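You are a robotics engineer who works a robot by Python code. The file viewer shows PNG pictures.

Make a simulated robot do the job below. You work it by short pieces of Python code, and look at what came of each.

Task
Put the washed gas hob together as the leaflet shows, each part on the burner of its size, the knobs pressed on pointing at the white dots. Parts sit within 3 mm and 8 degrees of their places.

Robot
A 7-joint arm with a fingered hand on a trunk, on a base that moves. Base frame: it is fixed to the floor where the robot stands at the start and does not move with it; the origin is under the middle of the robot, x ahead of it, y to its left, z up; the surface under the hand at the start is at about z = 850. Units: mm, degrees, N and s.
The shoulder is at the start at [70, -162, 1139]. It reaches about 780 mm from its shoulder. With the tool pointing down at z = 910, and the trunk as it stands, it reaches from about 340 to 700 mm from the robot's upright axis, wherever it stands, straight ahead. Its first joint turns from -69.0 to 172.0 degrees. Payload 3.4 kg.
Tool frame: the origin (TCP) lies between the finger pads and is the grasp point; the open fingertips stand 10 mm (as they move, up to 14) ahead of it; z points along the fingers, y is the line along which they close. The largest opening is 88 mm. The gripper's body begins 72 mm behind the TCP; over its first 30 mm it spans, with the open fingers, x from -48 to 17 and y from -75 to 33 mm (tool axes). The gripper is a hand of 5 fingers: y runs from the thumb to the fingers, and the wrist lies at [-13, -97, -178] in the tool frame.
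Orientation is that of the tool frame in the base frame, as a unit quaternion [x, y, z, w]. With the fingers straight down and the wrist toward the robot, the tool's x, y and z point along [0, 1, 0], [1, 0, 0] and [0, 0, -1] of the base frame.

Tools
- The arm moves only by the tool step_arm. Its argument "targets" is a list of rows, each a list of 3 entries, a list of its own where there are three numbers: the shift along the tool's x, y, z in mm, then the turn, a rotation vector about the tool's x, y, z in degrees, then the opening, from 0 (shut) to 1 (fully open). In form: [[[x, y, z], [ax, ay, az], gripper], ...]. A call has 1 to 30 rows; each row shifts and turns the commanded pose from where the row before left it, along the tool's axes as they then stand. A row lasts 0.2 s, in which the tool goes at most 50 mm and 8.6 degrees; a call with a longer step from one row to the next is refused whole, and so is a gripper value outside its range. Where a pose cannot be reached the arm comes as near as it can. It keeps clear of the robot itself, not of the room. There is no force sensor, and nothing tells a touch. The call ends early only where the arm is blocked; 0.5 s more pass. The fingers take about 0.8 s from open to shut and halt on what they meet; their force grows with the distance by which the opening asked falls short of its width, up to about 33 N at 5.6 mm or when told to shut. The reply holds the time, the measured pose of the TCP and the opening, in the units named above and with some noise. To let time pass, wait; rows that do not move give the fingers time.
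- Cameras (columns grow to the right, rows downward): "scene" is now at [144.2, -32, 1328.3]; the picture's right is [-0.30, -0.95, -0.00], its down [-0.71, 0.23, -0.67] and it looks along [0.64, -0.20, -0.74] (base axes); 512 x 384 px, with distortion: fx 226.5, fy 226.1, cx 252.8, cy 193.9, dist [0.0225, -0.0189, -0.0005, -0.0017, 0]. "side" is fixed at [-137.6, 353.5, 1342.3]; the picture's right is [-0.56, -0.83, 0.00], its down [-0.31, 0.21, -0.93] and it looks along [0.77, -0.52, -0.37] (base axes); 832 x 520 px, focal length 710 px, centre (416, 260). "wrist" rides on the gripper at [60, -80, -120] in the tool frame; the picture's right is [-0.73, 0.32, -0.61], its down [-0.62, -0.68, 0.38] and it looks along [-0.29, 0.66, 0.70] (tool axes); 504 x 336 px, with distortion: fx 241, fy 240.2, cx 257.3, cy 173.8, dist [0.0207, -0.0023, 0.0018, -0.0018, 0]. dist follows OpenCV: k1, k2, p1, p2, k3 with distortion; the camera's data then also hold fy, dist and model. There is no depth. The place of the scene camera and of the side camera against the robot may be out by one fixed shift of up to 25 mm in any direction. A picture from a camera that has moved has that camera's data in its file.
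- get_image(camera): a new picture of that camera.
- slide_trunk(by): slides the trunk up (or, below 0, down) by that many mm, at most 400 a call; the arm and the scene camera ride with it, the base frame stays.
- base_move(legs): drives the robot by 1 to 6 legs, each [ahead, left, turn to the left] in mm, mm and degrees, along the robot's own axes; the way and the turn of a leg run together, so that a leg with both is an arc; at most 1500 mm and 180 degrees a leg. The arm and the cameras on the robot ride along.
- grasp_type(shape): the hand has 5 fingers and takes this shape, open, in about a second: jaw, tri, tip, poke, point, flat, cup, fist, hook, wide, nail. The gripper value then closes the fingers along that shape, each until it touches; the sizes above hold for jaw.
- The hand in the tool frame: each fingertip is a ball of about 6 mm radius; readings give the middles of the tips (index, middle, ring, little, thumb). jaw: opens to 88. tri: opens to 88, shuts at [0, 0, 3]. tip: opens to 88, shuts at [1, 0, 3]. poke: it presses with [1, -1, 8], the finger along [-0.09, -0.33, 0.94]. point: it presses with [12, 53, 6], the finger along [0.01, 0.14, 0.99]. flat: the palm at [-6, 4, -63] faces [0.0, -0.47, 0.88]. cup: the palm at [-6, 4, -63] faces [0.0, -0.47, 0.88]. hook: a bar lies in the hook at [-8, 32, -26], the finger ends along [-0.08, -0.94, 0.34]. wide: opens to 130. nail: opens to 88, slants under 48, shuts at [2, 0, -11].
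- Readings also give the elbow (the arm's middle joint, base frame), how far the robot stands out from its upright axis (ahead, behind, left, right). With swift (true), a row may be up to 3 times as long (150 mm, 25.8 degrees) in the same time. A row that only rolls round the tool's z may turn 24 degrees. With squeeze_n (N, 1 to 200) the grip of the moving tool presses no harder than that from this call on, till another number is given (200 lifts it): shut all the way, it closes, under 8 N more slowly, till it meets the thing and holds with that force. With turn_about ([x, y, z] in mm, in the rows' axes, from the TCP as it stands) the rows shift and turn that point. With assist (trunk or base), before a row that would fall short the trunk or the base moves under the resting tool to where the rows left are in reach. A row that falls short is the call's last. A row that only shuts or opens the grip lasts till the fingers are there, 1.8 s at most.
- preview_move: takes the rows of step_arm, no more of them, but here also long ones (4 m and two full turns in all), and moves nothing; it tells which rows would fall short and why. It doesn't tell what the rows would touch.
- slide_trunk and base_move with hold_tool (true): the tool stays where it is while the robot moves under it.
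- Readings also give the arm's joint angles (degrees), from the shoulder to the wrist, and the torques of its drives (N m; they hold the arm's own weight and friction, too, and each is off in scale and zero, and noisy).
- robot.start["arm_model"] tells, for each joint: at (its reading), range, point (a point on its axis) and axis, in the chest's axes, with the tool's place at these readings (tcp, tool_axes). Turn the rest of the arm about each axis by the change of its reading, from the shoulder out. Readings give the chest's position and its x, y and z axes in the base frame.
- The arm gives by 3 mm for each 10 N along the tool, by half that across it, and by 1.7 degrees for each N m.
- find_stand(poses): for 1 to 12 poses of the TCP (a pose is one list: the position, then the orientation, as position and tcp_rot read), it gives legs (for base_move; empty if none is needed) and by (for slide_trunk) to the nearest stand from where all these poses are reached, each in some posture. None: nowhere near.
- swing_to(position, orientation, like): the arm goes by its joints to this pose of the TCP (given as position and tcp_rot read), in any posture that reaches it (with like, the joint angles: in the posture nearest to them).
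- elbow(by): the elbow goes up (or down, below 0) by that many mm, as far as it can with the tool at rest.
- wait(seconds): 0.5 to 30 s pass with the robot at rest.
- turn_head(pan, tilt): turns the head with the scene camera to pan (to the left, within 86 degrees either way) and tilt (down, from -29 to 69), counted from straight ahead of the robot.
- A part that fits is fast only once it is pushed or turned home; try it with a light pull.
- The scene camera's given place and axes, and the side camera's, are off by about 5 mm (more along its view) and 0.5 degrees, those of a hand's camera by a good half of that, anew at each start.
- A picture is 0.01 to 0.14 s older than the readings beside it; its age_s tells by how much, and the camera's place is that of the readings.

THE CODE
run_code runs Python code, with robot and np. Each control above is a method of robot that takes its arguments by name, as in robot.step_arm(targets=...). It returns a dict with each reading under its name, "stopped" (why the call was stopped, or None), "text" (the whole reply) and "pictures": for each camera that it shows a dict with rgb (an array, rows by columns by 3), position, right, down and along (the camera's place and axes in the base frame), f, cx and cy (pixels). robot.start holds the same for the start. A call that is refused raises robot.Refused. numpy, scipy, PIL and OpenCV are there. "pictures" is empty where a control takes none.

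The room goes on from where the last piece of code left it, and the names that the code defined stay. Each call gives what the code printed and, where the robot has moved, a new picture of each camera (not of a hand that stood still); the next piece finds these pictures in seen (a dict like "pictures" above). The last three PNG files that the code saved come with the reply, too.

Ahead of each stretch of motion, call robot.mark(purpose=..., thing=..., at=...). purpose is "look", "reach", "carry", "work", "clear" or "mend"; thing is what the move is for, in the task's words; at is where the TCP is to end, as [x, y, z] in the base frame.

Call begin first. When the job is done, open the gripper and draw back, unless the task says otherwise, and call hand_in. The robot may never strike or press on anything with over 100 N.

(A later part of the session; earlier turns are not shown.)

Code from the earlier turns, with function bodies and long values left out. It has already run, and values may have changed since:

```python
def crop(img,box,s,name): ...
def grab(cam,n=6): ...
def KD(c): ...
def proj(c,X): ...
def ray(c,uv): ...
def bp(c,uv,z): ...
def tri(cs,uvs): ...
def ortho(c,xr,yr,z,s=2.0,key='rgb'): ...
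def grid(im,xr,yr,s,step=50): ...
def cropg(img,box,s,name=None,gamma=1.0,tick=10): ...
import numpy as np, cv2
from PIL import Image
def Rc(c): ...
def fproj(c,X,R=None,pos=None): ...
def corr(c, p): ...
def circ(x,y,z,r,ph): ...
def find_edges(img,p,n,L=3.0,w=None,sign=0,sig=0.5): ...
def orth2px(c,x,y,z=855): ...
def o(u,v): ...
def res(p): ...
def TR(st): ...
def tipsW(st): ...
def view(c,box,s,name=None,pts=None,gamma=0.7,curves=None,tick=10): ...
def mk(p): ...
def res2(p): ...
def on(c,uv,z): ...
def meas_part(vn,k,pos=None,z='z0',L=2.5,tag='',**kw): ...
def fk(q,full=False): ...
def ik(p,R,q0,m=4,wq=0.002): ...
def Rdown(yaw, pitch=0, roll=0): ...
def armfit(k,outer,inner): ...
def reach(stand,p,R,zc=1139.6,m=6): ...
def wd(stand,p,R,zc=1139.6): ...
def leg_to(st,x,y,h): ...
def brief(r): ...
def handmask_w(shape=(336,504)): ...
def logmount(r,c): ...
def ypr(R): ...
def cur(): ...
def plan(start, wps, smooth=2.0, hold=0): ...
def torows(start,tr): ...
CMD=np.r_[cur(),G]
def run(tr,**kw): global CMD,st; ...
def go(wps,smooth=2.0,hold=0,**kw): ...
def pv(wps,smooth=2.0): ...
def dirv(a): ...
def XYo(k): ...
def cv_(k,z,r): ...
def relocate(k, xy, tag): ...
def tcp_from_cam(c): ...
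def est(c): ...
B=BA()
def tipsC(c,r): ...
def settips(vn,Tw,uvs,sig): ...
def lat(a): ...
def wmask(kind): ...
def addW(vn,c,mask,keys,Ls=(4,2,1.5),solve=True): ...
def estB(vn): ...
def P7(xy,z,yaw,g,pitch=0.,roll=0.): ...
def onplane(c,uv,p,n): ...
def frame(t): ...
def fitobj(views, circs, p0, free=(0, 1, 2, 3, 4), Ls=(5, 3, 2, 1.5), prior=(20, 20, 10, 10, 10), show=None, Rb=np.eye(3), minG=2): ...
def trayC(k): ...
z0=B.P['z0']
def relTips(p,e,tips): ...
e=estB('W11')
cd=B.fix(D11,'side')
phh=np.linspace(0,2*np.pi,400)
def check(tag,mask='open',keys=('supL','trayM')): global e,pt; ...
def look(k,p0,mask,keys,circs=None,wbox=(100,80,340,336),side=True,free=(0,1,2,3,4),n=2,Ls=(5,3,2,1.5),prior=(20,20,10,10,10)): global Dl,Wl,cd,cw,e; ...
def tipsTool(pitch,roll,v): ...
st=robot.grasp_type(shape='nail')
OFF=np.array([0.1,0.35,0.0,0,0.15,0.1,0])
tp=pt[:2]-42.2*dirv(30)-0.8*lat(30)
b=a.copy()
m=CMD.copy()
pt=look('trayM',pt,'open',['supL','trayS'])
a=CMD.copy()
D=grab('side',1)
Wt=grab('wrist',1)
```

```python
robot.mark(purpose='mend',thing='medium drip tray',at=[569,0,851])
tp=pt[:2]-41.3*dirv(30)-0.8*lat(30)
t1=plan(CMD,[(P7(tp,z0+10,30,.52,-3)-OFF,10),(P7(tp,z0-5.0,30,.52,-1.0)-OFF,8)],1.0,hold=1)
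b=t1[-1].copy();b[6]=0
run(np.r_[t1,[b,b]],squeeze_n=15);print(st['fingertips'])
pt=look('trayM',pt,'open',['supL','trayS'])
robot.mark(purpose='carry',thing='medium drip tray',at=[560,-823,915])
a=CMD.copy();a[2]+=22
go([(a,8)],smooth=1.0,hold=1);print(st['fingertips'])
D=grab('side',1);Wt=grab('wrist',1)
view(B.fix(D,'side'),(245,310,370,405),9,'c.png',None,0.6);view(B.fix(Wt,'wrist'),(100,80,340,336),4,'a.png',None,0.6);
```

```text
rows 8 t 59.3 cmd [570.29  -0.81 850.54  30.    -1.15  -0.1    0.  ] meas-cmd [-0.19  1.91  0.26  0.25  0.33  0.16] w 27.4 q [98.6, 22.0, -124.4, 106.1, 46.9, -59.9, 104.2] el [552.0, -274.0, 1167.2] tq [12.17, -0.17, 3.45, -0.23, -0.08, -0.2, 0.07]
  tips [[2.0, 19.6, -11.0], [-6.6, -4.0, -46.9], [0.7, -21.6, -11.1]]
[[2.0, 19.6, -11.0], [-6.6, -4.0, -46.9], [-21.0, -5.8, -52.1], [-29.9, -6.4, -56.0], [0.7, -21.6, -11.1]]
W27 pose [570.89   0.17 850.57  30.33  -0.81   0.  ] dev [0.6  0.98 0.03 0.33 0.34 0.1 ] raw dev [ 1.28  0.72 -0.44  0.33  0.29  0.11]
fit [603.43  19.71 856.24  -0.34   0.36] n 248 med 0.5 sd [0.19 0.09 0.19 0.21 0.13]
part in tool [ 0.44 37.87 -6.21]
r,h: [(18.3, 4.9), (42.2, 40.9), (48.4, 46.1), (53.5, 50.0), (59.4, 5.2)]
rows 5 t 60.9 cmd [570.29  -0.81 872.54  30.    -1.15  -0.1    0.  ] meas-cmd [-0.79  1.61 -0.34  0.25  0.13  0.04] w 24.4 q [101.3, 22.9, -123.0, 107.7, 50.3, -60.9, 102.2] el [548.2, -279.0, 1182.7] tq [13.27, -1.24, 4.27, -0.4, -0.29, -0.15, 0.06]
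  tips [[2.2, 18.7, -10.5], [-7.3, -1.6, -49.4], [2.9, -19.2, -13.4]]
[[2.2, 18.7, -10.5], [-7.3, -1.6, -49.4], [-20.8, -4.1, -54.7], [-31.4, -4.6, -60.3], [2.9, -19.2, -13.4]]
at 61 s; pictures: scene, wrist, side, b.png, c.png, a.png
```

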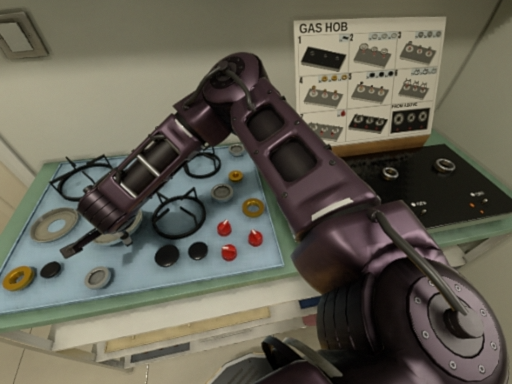

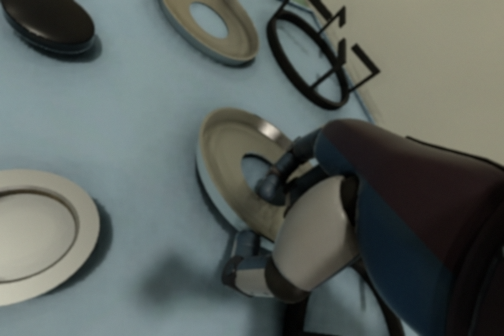

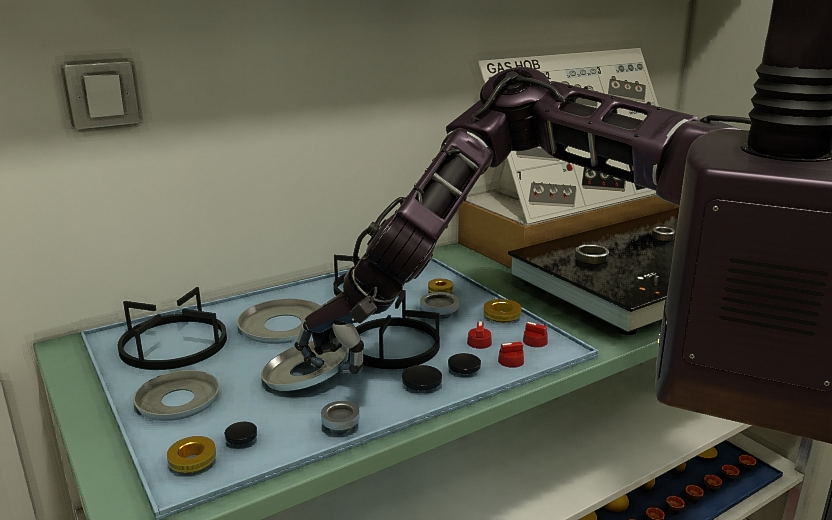

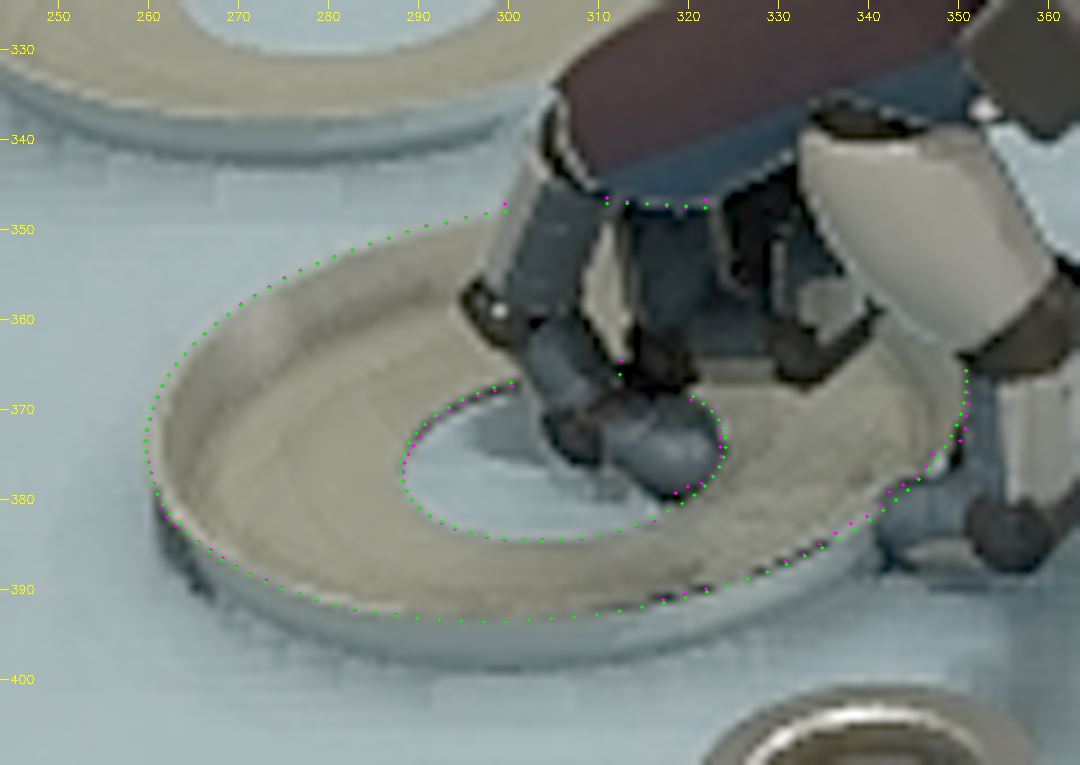

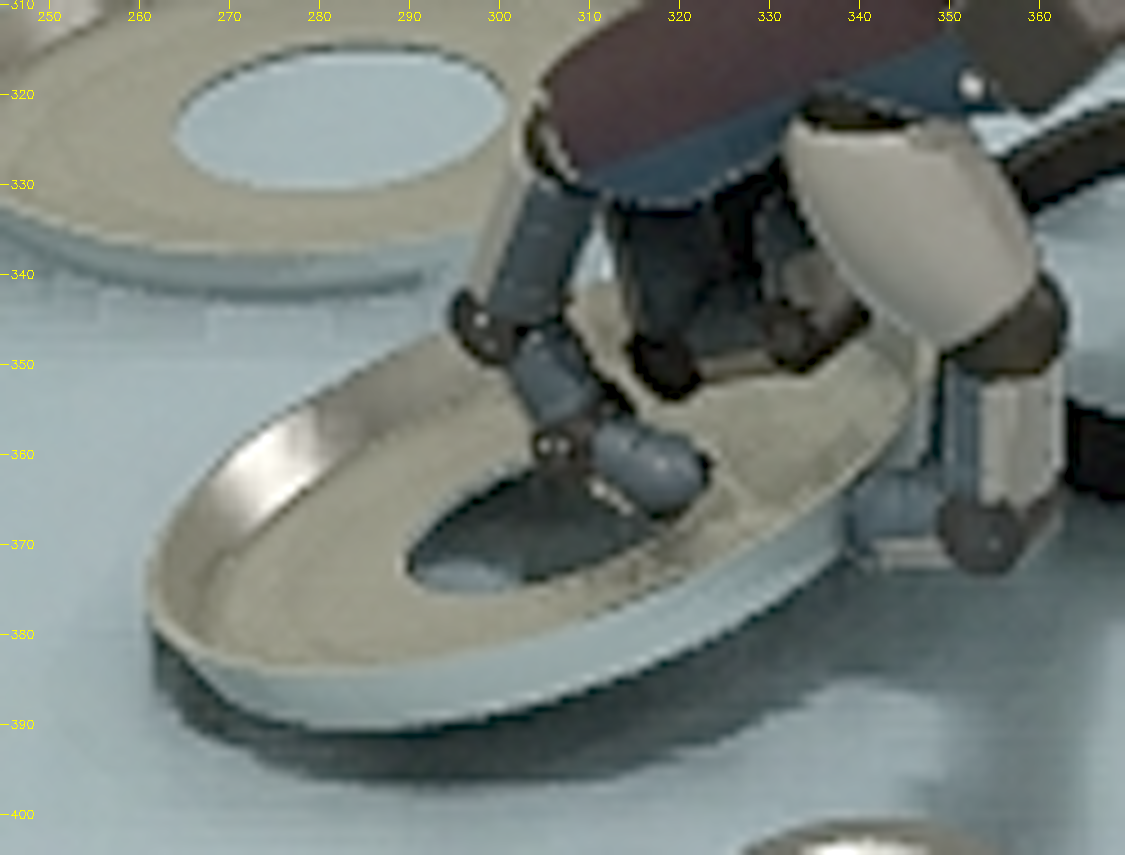

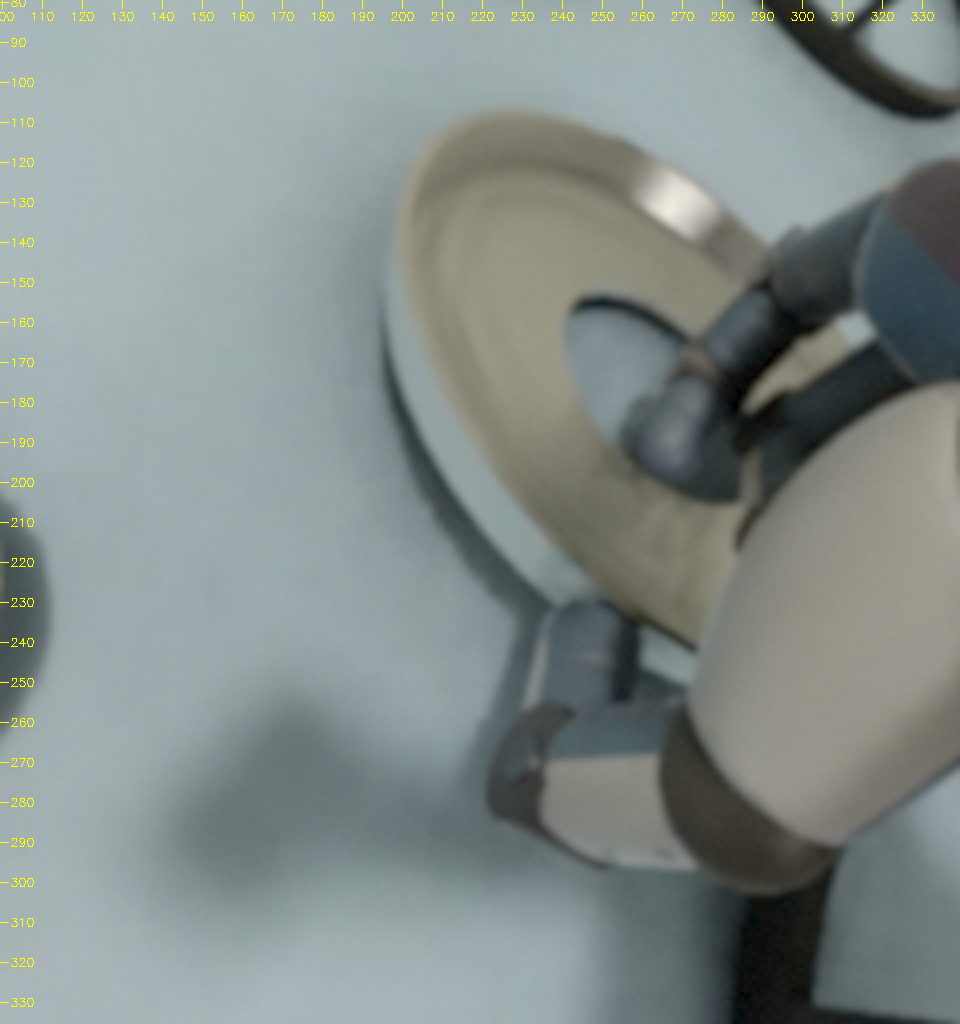

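```python
def lowest(p,k):
    ft=p[:3]+circ(0,0,0,B.P[k+'.R']-4.5,phh)@frame(p[3:]).T
    print('lowest foot z',ft[:,2].min().round(1),'tilt',np.hypot(*p[3:]).round(1),'about lat',(p[3:]@lat(CMD[3])).round(1),'about dir',(p[3:]@dirv(CMD[3])).round(1))
pt=look('trayM',np.r_[pt[:2]-3*dirv(30),z0+14,-10,11],'open',['supL','trayS'],Ls=(7,5,3,2,1.5));lowest(pt,'trayM')
a=CMD.copy();a[2]+=8
go([(a,5)],smooth=1.0,hold=1,squeeze_n=18);print(st['fingertips'])
pt=look('trayM',pt+[0,0,6,-1,1],'open',['supL','trayS'],Ls=(7,5,3,2,1.5));lowest(pt,'trayM')
```

```text
W28 pose [569.9   -0.56 872.32  30.19  -1.09  -0.04] dev [-0.39  0.25 -0.21  0.19  0.06  0.06] raw dev [-0.58  0.83  0.1   0.24  0.11  0.03]
fit [601.93  18.45 869.87 -10.29  10.45] n 253 med 0.45 sd [0.19 0.11 0.21 0.19 0.12]
part in tool [ 0.32 37.28  1.74]
r,h: [(20.9, 7.8), (50.5, 40.4), (58.3, 44.2), (65.0, 48.8), (58.5, 2.1)]
lowest foot z 856.1 tilt 14.7 about lat 14.2 about dir -3.7
rows 4 t 62.0 cmd [570.29  -0.81 880.54  30.    -1.15  -0.1    0.  ] meas-cmd [0.41 1.71 1.56 0.25 0.13 0.04] w 24.0 q [103.9, 22.7, -123.7, 108.4, 52.6, -60.3, 102.0] el [544.0, -278.4, 1190.9] tq [13.08, -1.27, 4.22, -0.76, -0.36, -0.2, 0.08]
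  tips [[1.6, 18.3, -9.5], [-7.3, -1.6, -49.4], [2.6, -19.1, -11.7]]
[[1.6, 18.3, -9.5], [-7.3, -1.6, -49.4], [-20.8, -4.1, -54.7], [-31.4, -4.6, -60.3], [2.6, -19.1, -11.7]]
W29 pose [570.07  -0.01 880.68  30.14  -1.08   0.01] dev [-0.22  0.8   0.15  0.14  0.07  0.11] raw dev [-1.06  1.33 -0.04  0.16  0.08  0.12]
fit [602.11  16.71 878.2  -13.23  11.15] n 247 med 0.5 sd [0.21 0.11 0.23 0.18 0.12]
part in tool [-1.62 36.15  1.81]
r,h: [(20.4, 6.5), (50.8, 38.7), (58.6, 41.8), (65.5, 45.9), (57.0, -1.1)]
lowest foot z 862.0 tilt 17.3 about lat 16.3 about dir -5.9
at 62 s; pictures: scene, wrist, side, a.png, b.png
```

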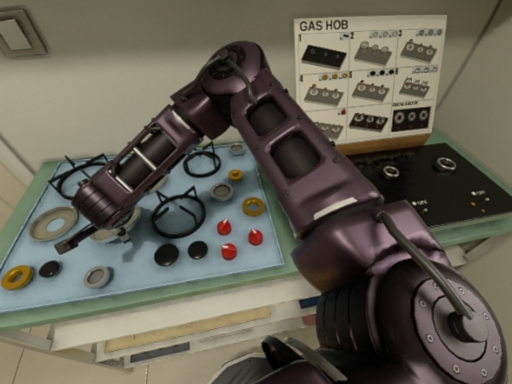

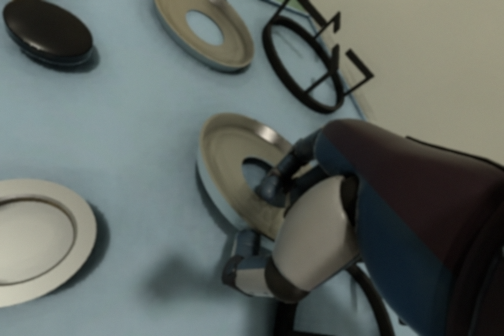

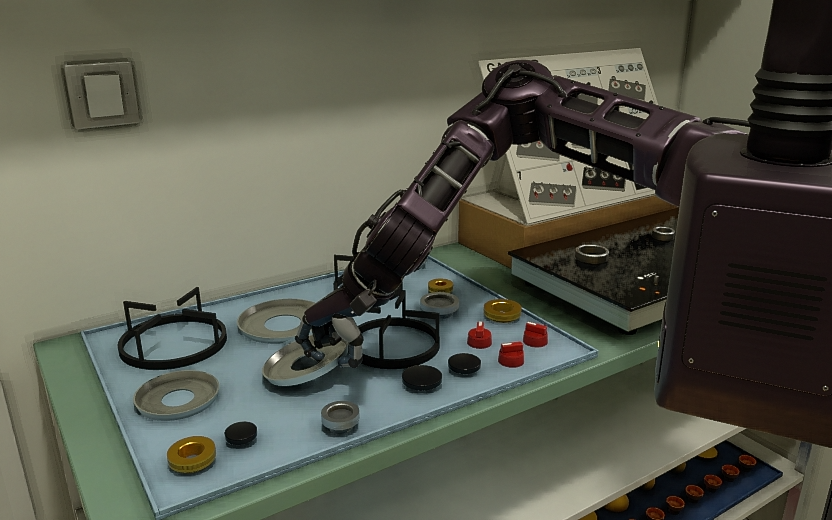

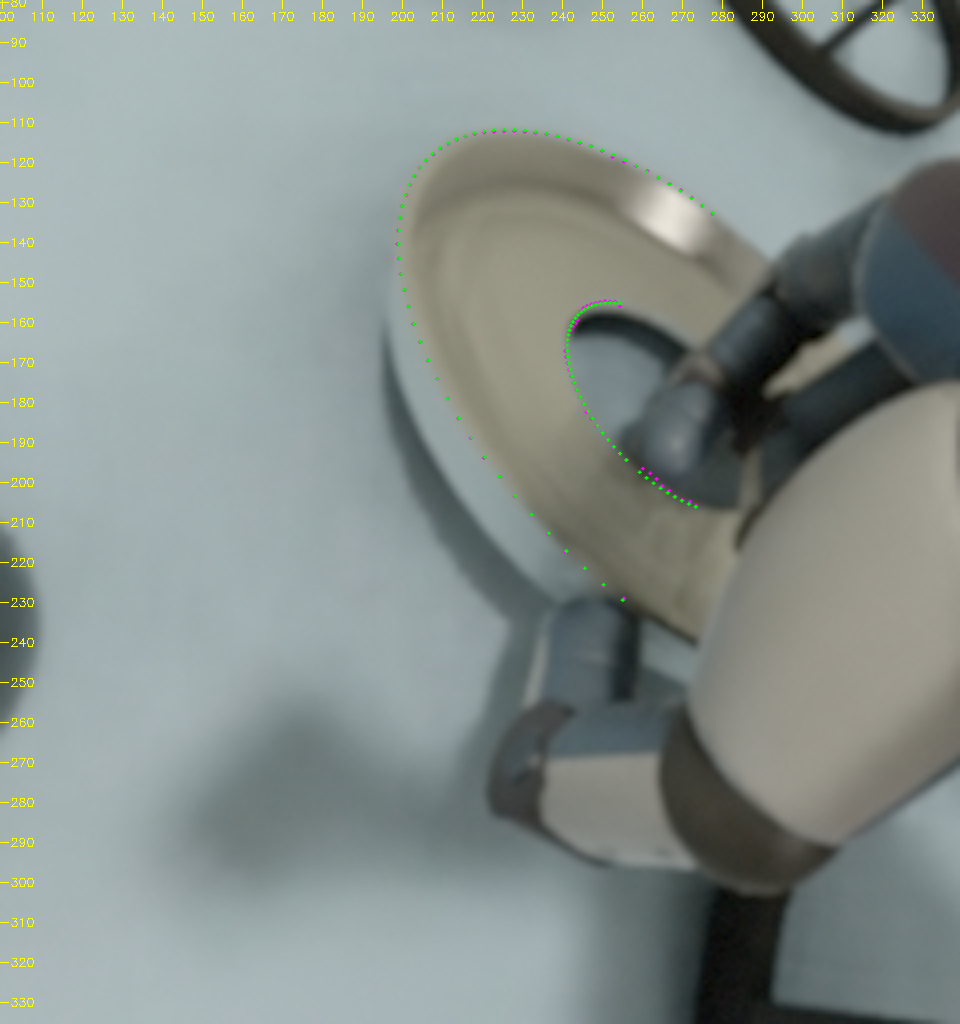

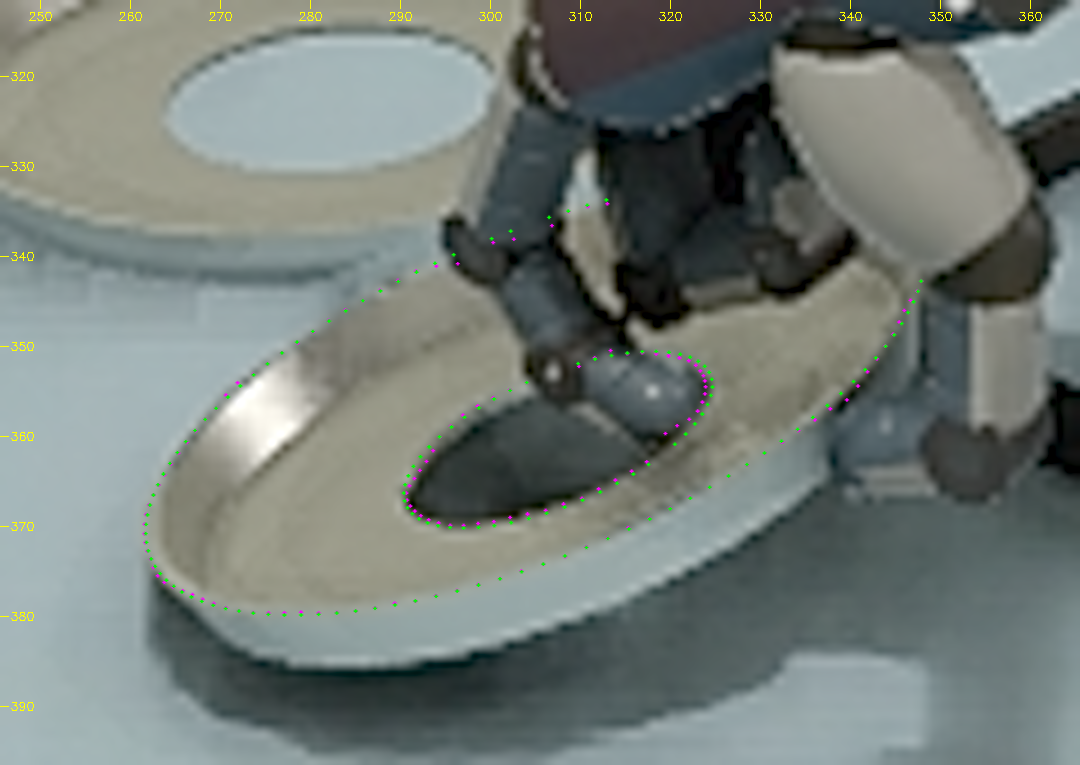

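```python
def inhand(p,e):
    Rt=Rdown(*e[3:6]);return Rt.T@(p[:3]-e[:3]),Rt.T@frame(p[3:])[:,2]
def predict(ih,e):
    Rt=Rdown(*e[3:6]);n=Rt@ih[1];ax=np.cross([0,0,1],n);rv=np.degrees(ax/np.linalg.norm(ax)*np.arccos(np.clip(n[2],-1,1)))
    return np.r_[e[:3]+Rt@ih[0],rv[:2]]
ih=inhand(pt,e);print(ih)
a=CMD.copy();a[2]+=14
go([(a,2.5)],smooth=1.0,hold=1);print(st['fingertips'])
pt=look('trayM',pt+[0,0,14,0,0],'open',['supL','trayS'],Ls=(7,5,3,2,1.5));lowest(pt,'trayM');print(inhand(pt,e))
view(cd,(315,305,375,360),18,'c.png',None,0.55);
```

```text
(array([-1.62, 36.15,  1.81]), array([ 0.1 ,  0.26, -0.96]))
rows 8 t 63.7 cmd [570.29  -0.81 894.54  30.    -1.15  -0.1    0.  ] meas-cmd [ 0.21  1.01 -0.14  0.25  0.13  0.04] w 23.2 q [105.6, 23.3, -122.8, 109.1, 54.7, -60.8, 100.6] el [544.7, -282.4, 1201.2] tq [13.06, -0.91, 4.33, -0.81, -0.33, -0.14, 0.05]
  tips [[2.1, 17.8, -10.0], [-7.3, -1.6, -49.4], [2.3, -18.0, -11.9]]
[[2.1, 17.8, -10.0], [-7.3, -1.6, -49.4], [-20.8, -4.1, -54.7], [-31.4, -4.6, -60.3], [2.3, -18.0, -11.9]]
W30 pose [571.02  -0.62 894.54  30.29  -1.13   0.06] dev [0.73 0.19 0.   0.29 0.02 0.16] raw dev [ 1.04 -0.37 -0.41  0.22 -0.01  0.17]
fit [599.99  19.33 892.   -16.52  10.19] n 252 med 0.56 sd [0.19 0.1  0.23 0.19 0.14]
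part in tool [ 2.61 35.12  1.85]
r,h: [(20.0, 6.4), (52.0, 37.0), (61.2, 39.2), (69.1, 42.7), (54.8, -1.6)]
lowest foot z 873.9 tilt 19.4 about lat 17.1 about dir -9.2
(array([ 2.61, 35.12,  1.85]), array([ 0.16,  0.27, -0.95]))
at 64 s; pictures: scene, wrist, side, a.png, b.png, c.png
```

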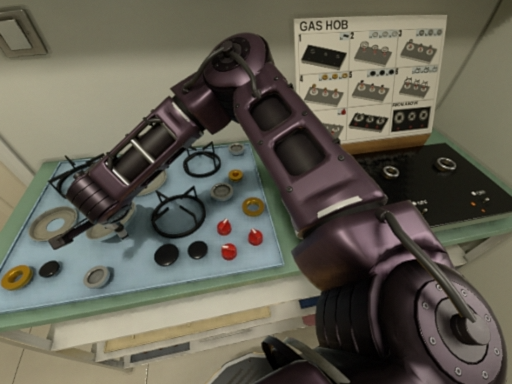

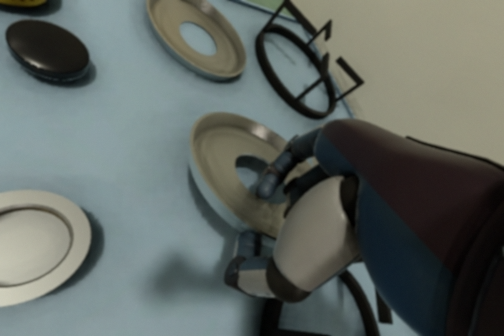

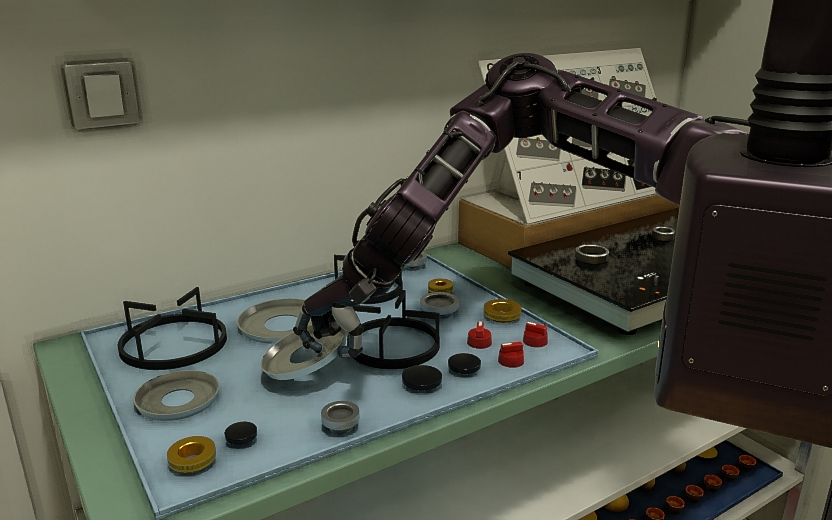

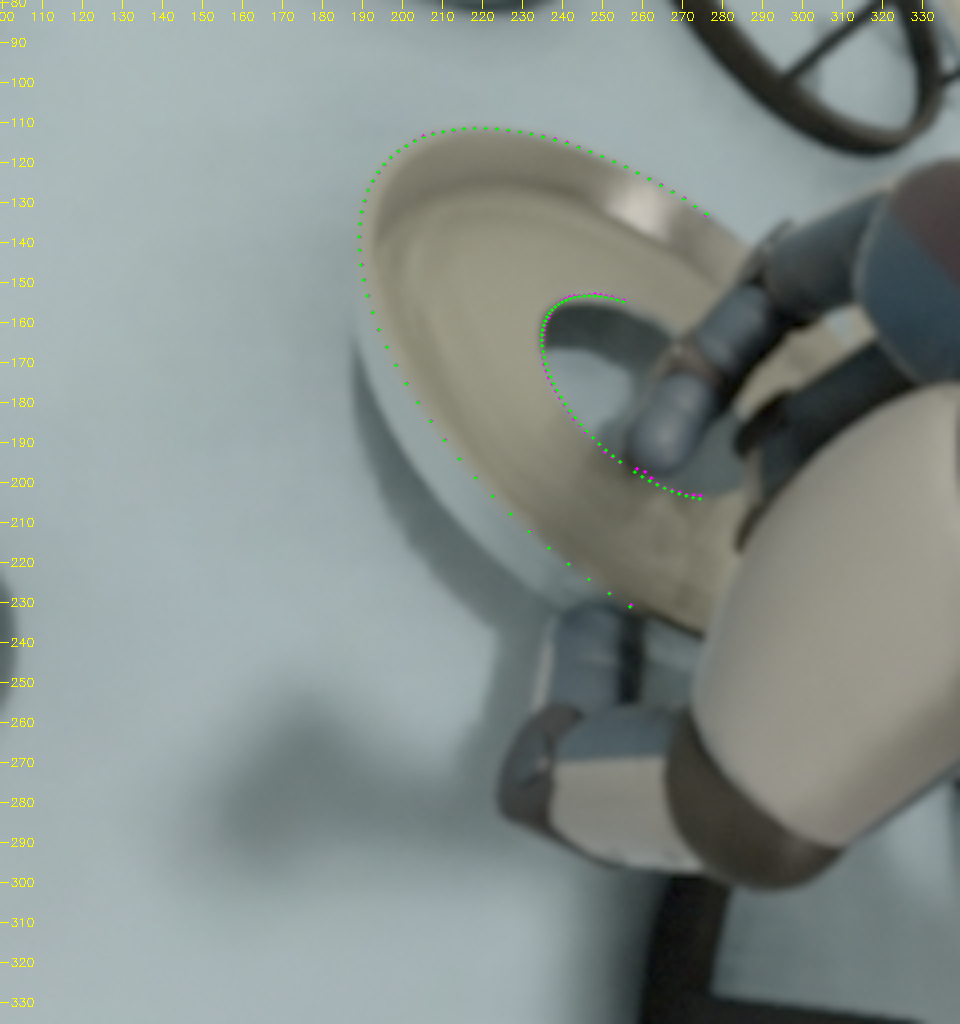

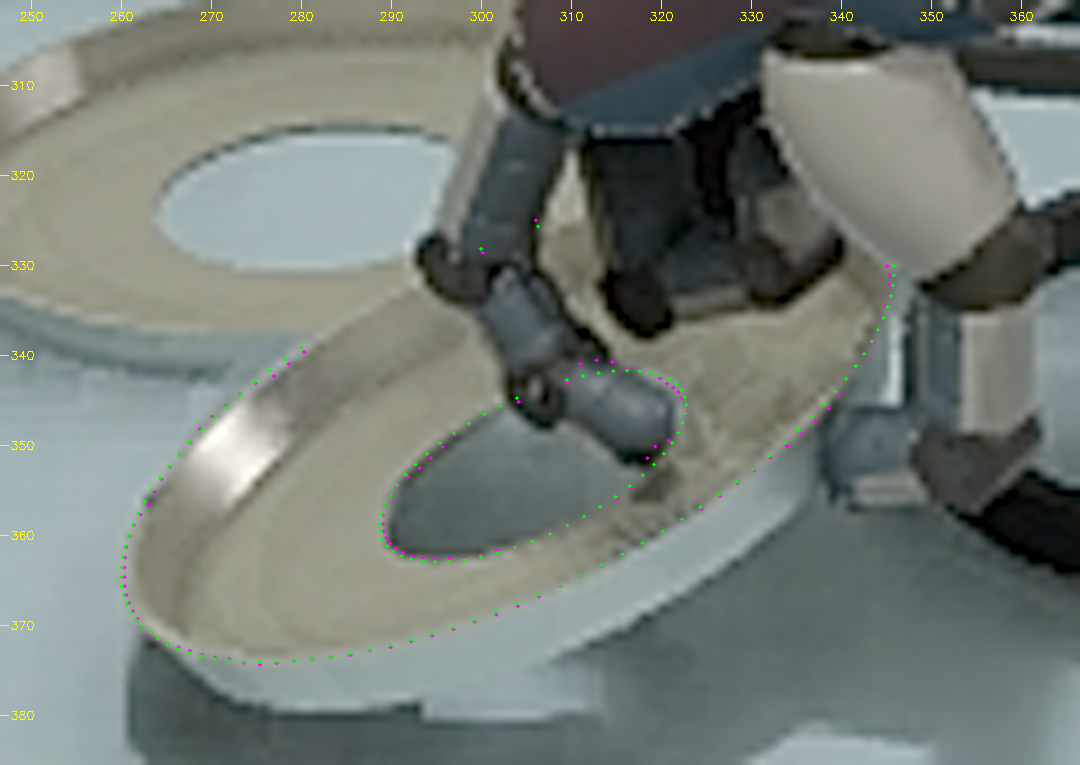

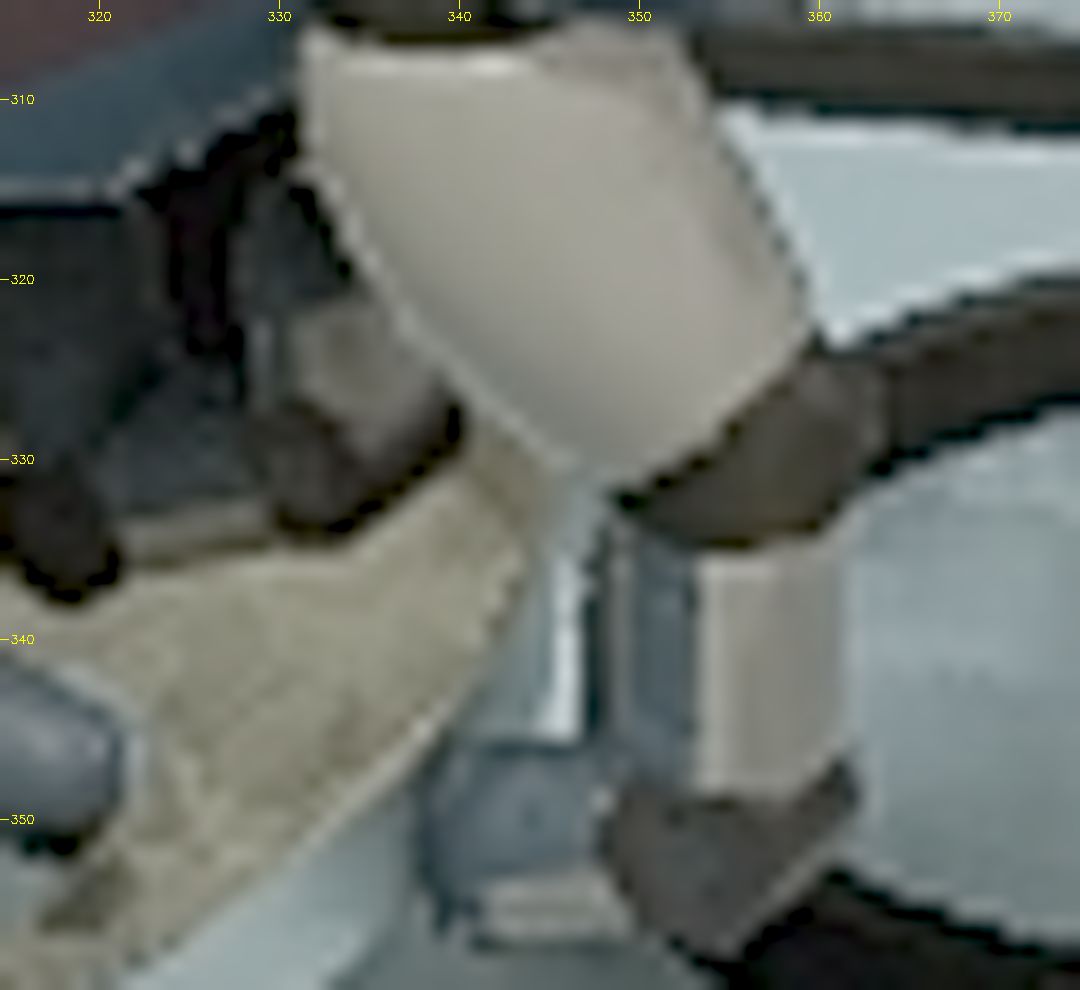

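```python
st=robot.wait(seconds=3);print(st['time'],st['gripper_width'],st['fingertips'])
if st['gripper_width']>15:
    pt=look('trayM',pt,'open',['supL','trayS'],Ls=(9,7,5,3,2,1.5));lowest(pt,'trayM');print(inhand(pt,e))
    view(cd,(315,305,375,360),18,'c.png',None,0.55);
```

```text
66.7 0.0 [[4.2, 1.6, -11.5], [-6.6, -2.1, -49.7], [-20.8, -4.1, -54.7], [-30.8, -4.6, -59.8], [1.2, -5.4, -12.2]]
at 67 s; pictures: scene, wrist, side
```

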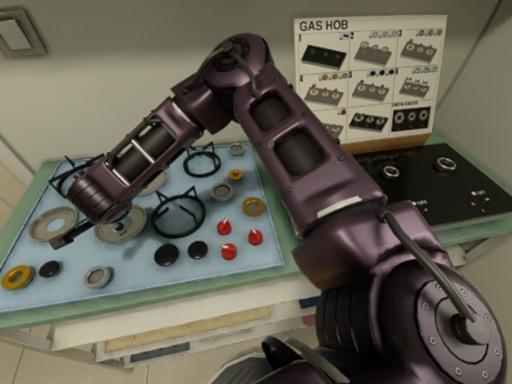

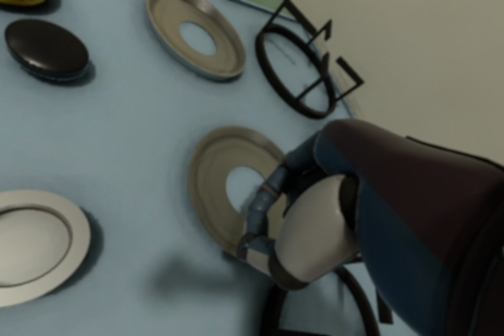

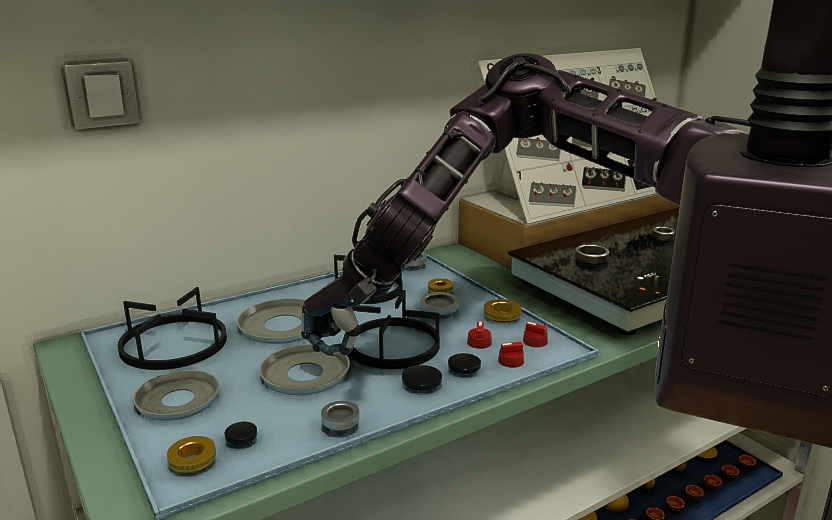

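```python
cdd=B.cam('D9')
data={'W22':([607.96,23.,856.15,-0.2,0.27],(315.3,374.3),(269.5,187.5),(342.3,382.2),(246.5,244.5)),
'W25':([606.5,20.96,856.04,0,0.18],(317.2,374.3),(269,187.5),(344.5,379),(244,249)),
'W26':([605.76,20.89,856.04,0,0.3],(317.5,374.5),(269,187.5),(344,377),(245,247.5)),
'W23':([605.91,20.12,870.58,-10.69,11.34],(316,360.5),(267.5,190),(339.5,365.7),(247.5,240)),
'W29':([602.11,16.71,878.2,-13.23,11.15],(319,356),(266.5,190.5),(342.7,360.5),(247.5,240)),
'W30':([599.99,19.33,892.,-16.52,10.19],(317,347.3),(265,190),(342.3,349.5),(248.5,241.5))}
for vn,(p,si,wi,stb,wt) in data.items():
    p=np.array(p);o=[]
    for a,b in((si,wi),(stb,wt)):
        X,r_=tri([cdd,B.cam(vn)],[a,b]);t=(X-p[:3])@frame(p[3:]);o.append((round(float(np.hypot(*t[:2])),1),round(float(t[2]),1),float(np.abs(r_).max())))
    print(vn,'index',o[0],'thumb',o[1])
pt=look('trayM',np.r_[bp(cdd,(305,372.5),856.6)[0][:2],z0,0,0],'open',['supL','trayS'],Ls=(7,5,3,2,1.5))
```

```text
W22 index (23.2, 8.4, 0.4) thumb (62.2, 6.2, 0.4)
W25 index (22.0, 8.5, 0.6) thumb (63.4, 11.6, 0.3)
W26 index (22.6, 9.2, 0.9) thumb (62.7, 15.2, 0.4)
W23 index (25.9, 9.5, 0.0) thumb (60.2, 1.5, 0.3)
W29 index (25.7, 9.6, 0.6) thumb (59.6, 1.5, 0.7)
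W30 index (21.3, 7.0, 0.1) thumb (59.1, 1.3, 0.2)
W31 pose [570.93  -0.55 894.6   30.19  -1.13  -0.05] dev [0.64 0.26 0.06 0.19 0.02 0.05] raw dev [1.21 0.47 0.83 0.15 0.07 0.05]
fit [613.92  16.55 856.01   0.19   0.15] n 289 med 0.45 sd [0.18 0.1  0.17 0.2  0.13]
part in tool [-6.8  46.5  37.68]
r,h: [(45.4, 50.0), (46.9, 88.3), (50.7, 93.4), (54.5, 98.6), (51.6, 50.8)]
at 67 s; pictures: a.png, b.png
```

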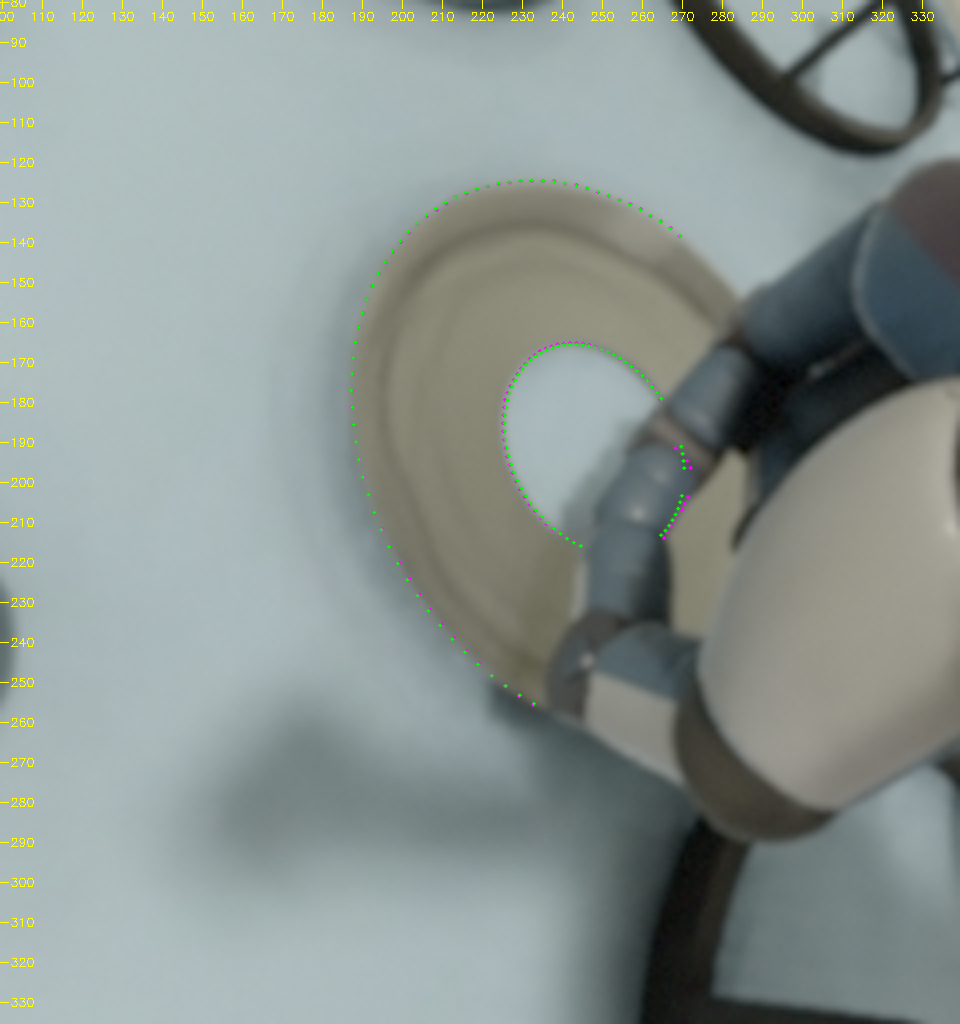

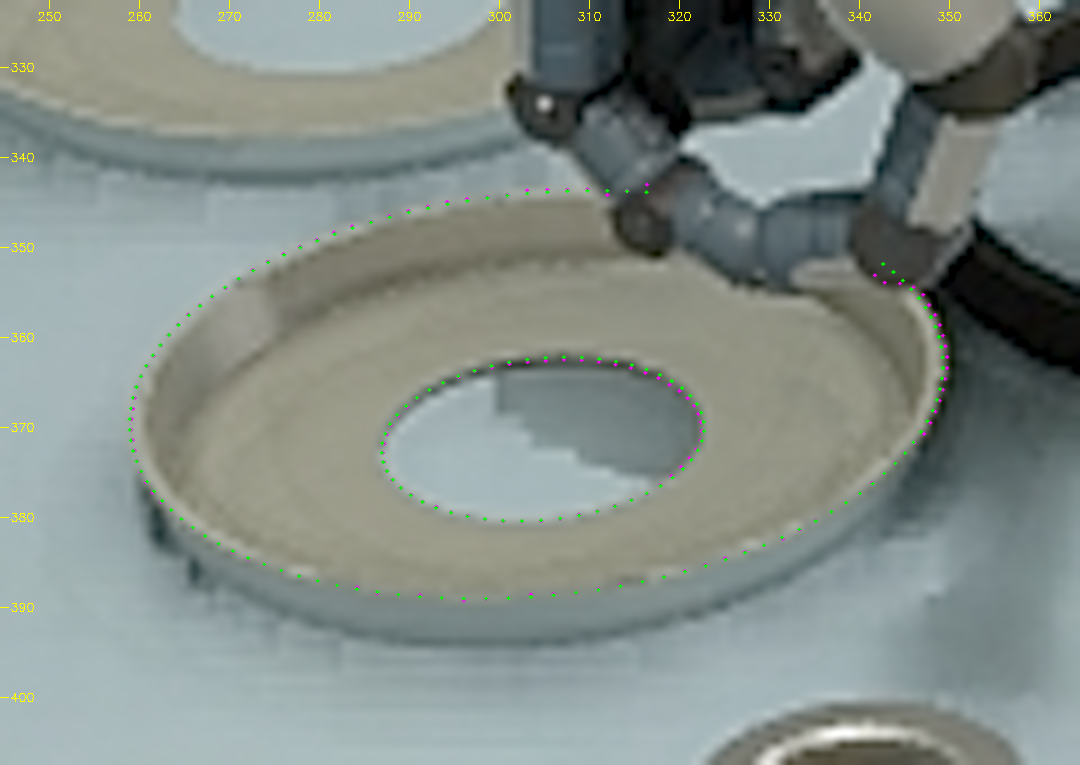

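```python
import inspect
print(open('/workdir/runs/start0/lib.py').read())
```

```text

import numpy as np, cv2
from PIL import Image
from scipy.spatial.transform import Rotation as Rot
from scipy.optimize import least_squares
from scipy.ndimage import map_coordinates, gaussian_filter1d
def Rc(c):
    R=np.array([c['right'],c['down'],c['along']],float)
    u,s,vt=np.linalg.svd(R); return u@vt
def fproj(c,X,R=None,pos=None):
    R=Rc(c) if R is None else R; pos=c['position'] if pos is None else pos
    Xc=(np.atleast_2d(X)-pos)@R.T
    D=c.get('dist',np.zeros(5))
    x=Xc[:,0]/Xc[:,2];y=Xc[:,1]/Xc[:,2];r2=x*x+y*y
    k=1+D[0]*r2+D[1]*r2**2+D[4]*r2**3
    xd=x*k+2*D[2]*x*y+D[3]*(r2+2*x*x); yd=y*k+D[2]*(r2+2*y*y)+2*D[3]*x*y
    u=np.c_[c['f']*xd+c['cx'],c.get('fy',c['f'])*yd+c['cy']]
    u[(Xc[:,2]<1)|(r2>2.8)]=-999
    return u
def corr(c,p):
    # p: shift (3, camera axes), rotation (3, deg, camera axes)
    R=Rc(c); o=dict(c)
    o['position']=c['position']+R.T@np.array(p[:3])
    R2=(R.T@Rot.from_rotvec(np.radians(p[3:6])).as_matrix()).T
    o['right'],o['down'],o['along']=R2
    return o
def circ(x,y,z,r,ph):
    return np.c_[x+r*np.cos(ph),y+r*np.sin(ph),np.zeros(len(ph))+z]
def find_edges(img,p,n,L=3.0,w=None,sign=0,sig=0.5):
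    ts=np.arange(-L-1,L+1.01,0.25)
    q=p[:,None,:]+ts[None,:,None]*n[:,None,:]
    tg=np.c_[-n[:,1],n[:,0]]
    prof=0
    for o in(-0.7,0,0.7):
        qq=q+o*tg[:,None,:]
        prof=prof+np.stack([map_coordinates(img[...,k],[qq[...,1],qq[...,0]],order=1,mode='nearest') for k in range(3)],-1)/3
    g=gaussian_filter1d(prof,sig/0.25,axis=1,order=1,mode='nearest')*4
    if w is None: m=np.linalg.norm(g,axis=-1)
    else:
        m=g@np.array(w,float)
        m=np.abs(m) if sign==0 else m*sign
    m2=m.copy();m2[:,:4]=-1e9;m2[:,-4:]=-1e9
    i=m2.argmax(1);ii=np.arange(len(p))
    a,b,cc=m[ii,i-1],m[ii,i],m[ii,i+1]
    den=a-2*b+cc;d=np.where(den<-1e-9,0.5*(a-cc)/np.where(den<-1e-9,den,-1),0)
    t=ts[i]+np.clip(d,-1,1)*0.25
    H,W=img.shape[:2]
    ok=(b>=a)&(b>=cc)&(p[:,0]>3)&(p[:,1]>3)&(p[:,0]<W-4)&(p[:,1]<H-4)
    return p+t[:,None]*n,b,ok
at 67 s; pictures: none, as the robot has not moved
```

```python
for cam in ('scene','side','wrist'):
    r=robot.get_image(camera=cam)
    c=r['pictures'][cam]
    im=Image.fromarray(c['rgb'])
    im=im.resize((im.width*2,im.height*2),Image.LANCZOS)
    im.save(f'{cam}.png')
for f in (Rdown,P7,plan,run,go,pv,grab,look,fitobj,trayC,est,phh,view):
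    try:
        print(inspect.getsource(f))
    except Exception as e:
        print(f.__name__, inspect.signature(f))
```

```text
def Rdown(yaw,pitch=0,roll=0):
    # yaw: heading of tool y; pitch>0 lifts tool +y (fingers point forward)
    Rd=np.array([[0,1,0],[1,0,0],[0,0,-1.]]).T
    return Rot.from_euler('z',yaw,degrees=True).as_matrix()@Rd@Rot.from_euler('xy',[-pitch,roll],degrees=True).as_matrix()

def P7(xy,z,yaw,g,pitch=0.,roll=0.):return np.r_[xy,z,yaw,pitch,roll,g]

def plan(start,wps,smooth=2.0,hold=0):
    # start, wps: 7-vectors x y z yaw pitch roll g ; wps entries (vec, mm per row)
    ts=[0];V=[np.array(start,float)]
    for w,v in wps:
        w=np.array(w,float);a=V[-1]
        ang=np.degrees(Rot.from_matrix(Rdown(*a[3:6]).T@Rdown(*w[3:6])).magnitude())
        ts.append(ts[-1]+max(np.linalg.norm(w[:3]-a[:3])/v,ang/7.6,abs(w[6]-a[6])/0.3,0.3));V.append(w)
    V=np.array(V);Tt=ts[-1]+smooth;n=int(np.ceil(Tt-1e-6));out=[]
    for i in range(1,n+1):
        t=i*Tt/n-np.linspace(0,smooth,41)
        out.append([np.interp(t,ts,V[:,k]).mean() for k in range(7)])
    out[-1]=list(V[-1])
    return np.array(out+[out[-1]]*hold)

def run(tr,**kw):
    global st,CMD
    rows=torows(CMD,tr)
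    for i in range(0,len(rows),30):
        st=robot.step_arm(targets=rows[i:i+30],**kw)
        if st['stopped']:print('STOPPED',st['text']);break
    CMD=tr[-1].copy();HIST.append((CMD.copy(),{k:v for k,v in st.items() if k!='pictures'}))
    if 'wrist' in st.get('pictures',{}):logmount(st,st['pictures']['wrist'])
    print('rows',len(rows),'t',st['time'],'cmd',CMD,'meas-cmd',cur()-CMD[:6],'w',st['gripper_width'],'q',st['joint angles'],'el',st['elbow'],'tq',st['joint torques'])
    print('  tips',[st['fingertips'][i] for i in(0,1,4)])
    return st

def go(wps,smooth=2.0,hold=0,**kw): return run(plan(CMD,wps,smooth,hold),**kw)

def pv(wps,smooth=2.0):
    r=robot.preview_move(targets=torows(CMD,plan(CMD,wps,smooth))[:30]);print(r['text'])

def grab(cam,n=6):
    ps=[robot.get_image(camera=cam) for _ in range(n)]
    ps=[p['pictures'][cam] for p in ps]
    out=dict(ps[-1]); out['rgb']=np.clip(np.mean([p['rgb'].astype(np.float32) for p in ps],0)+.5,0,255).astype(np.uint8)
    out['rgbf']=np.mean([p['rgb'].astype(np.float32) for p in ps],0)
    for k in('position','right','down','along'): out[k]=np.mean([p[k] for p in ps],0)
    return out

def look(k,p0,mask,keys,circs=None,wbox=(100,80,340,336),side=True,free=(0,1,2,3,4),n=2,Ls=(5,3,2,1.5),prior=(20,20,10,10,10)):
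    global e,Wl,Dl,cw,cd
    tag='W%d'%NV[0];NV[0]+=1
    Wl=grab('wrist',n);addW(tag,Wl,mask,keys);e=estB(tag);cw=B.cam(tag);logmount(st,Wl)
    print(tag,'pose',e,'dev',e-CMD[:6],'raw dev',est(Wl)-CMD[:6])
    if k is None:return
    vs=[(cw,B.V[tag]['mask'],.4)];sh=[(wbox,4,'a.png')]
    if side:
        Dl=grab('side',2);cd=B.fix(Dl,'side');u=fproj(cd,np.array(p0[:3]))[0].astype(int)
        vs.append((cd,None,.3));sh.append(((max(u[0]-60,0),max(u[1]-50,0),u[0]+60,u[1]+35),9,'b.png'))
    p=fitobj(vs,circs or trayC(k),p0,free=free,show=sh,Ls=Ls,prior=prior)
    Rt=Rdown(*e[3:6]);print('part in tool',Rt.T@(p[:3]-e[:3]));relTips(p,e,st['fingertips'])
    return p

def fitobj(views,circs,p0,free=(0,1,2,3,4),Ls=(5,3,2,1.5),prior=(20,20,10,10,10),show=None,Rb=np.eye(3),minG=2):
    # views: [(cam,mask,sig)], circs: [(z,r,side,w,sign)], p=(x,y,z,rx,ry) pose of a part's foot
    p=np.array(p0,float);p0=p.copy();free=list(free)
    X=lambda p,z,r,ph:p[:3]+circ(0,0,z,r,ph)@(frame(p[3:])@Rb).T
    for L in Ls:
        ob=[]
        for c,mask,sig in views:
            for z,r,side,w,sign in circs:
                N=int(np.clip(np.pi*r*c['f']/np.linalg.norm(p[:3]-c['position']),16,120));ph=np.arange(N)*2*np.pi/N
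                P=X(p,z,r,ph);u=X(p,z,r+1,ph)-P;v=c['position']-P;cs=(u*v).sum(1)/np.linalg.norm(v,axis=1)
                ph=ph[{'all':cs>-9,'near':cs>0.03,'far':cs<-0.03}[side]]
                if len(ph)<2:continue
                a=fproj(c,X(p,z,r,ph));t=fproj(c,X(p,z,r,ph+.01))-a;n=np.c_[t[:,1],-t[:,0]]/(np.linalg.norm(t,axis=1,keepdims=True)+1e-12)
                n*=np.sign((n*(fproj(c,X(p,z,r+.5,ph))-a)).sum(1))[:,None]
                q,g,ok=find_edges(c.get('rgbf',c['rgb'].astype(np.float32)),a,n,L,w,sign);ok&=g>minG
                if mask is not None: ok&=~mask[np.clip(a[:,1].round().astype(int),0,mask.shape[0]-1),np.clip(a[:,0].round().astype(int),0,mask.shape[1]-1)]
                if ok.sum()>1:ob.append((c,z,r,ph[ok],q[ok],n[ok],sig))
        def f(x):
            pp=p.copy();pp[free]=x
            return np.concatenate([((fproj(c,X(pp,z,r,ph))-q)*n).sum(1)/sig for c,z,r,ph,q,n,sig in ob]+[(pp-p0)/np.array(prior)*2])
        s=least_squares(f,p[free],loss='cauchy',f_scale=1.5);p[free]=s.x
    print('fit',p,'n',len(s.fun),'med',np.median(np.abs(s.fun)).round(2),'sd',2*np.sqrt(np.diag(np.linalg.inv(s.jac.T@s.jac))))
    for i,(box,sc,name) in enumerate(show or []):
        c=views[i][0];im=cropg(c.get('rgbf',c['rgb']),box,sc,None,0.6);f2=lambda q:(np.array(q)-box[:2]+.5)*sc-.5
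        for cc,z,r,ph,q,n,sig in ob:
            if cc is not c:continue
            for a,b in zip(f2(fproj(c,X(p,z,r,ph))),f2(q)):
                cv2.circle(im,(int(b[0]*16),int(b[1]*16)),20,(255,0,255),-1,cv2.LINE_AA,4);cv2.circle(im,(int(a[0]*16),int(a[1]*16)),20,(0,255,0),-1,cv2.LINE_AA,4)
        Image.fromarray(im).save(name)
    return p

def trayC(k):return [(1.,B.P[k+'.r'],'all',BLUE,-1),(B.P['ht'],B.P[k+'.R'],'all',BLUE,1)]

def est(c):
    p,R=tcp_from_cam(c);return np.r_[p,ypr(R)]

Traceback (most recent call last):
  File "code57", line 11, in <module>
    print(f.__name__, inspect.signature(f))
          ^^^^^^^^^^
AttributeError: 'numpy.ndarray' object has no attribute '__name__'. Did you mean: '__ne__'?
at 67 s; pictures: scene.png, side.png, wrist.png
```

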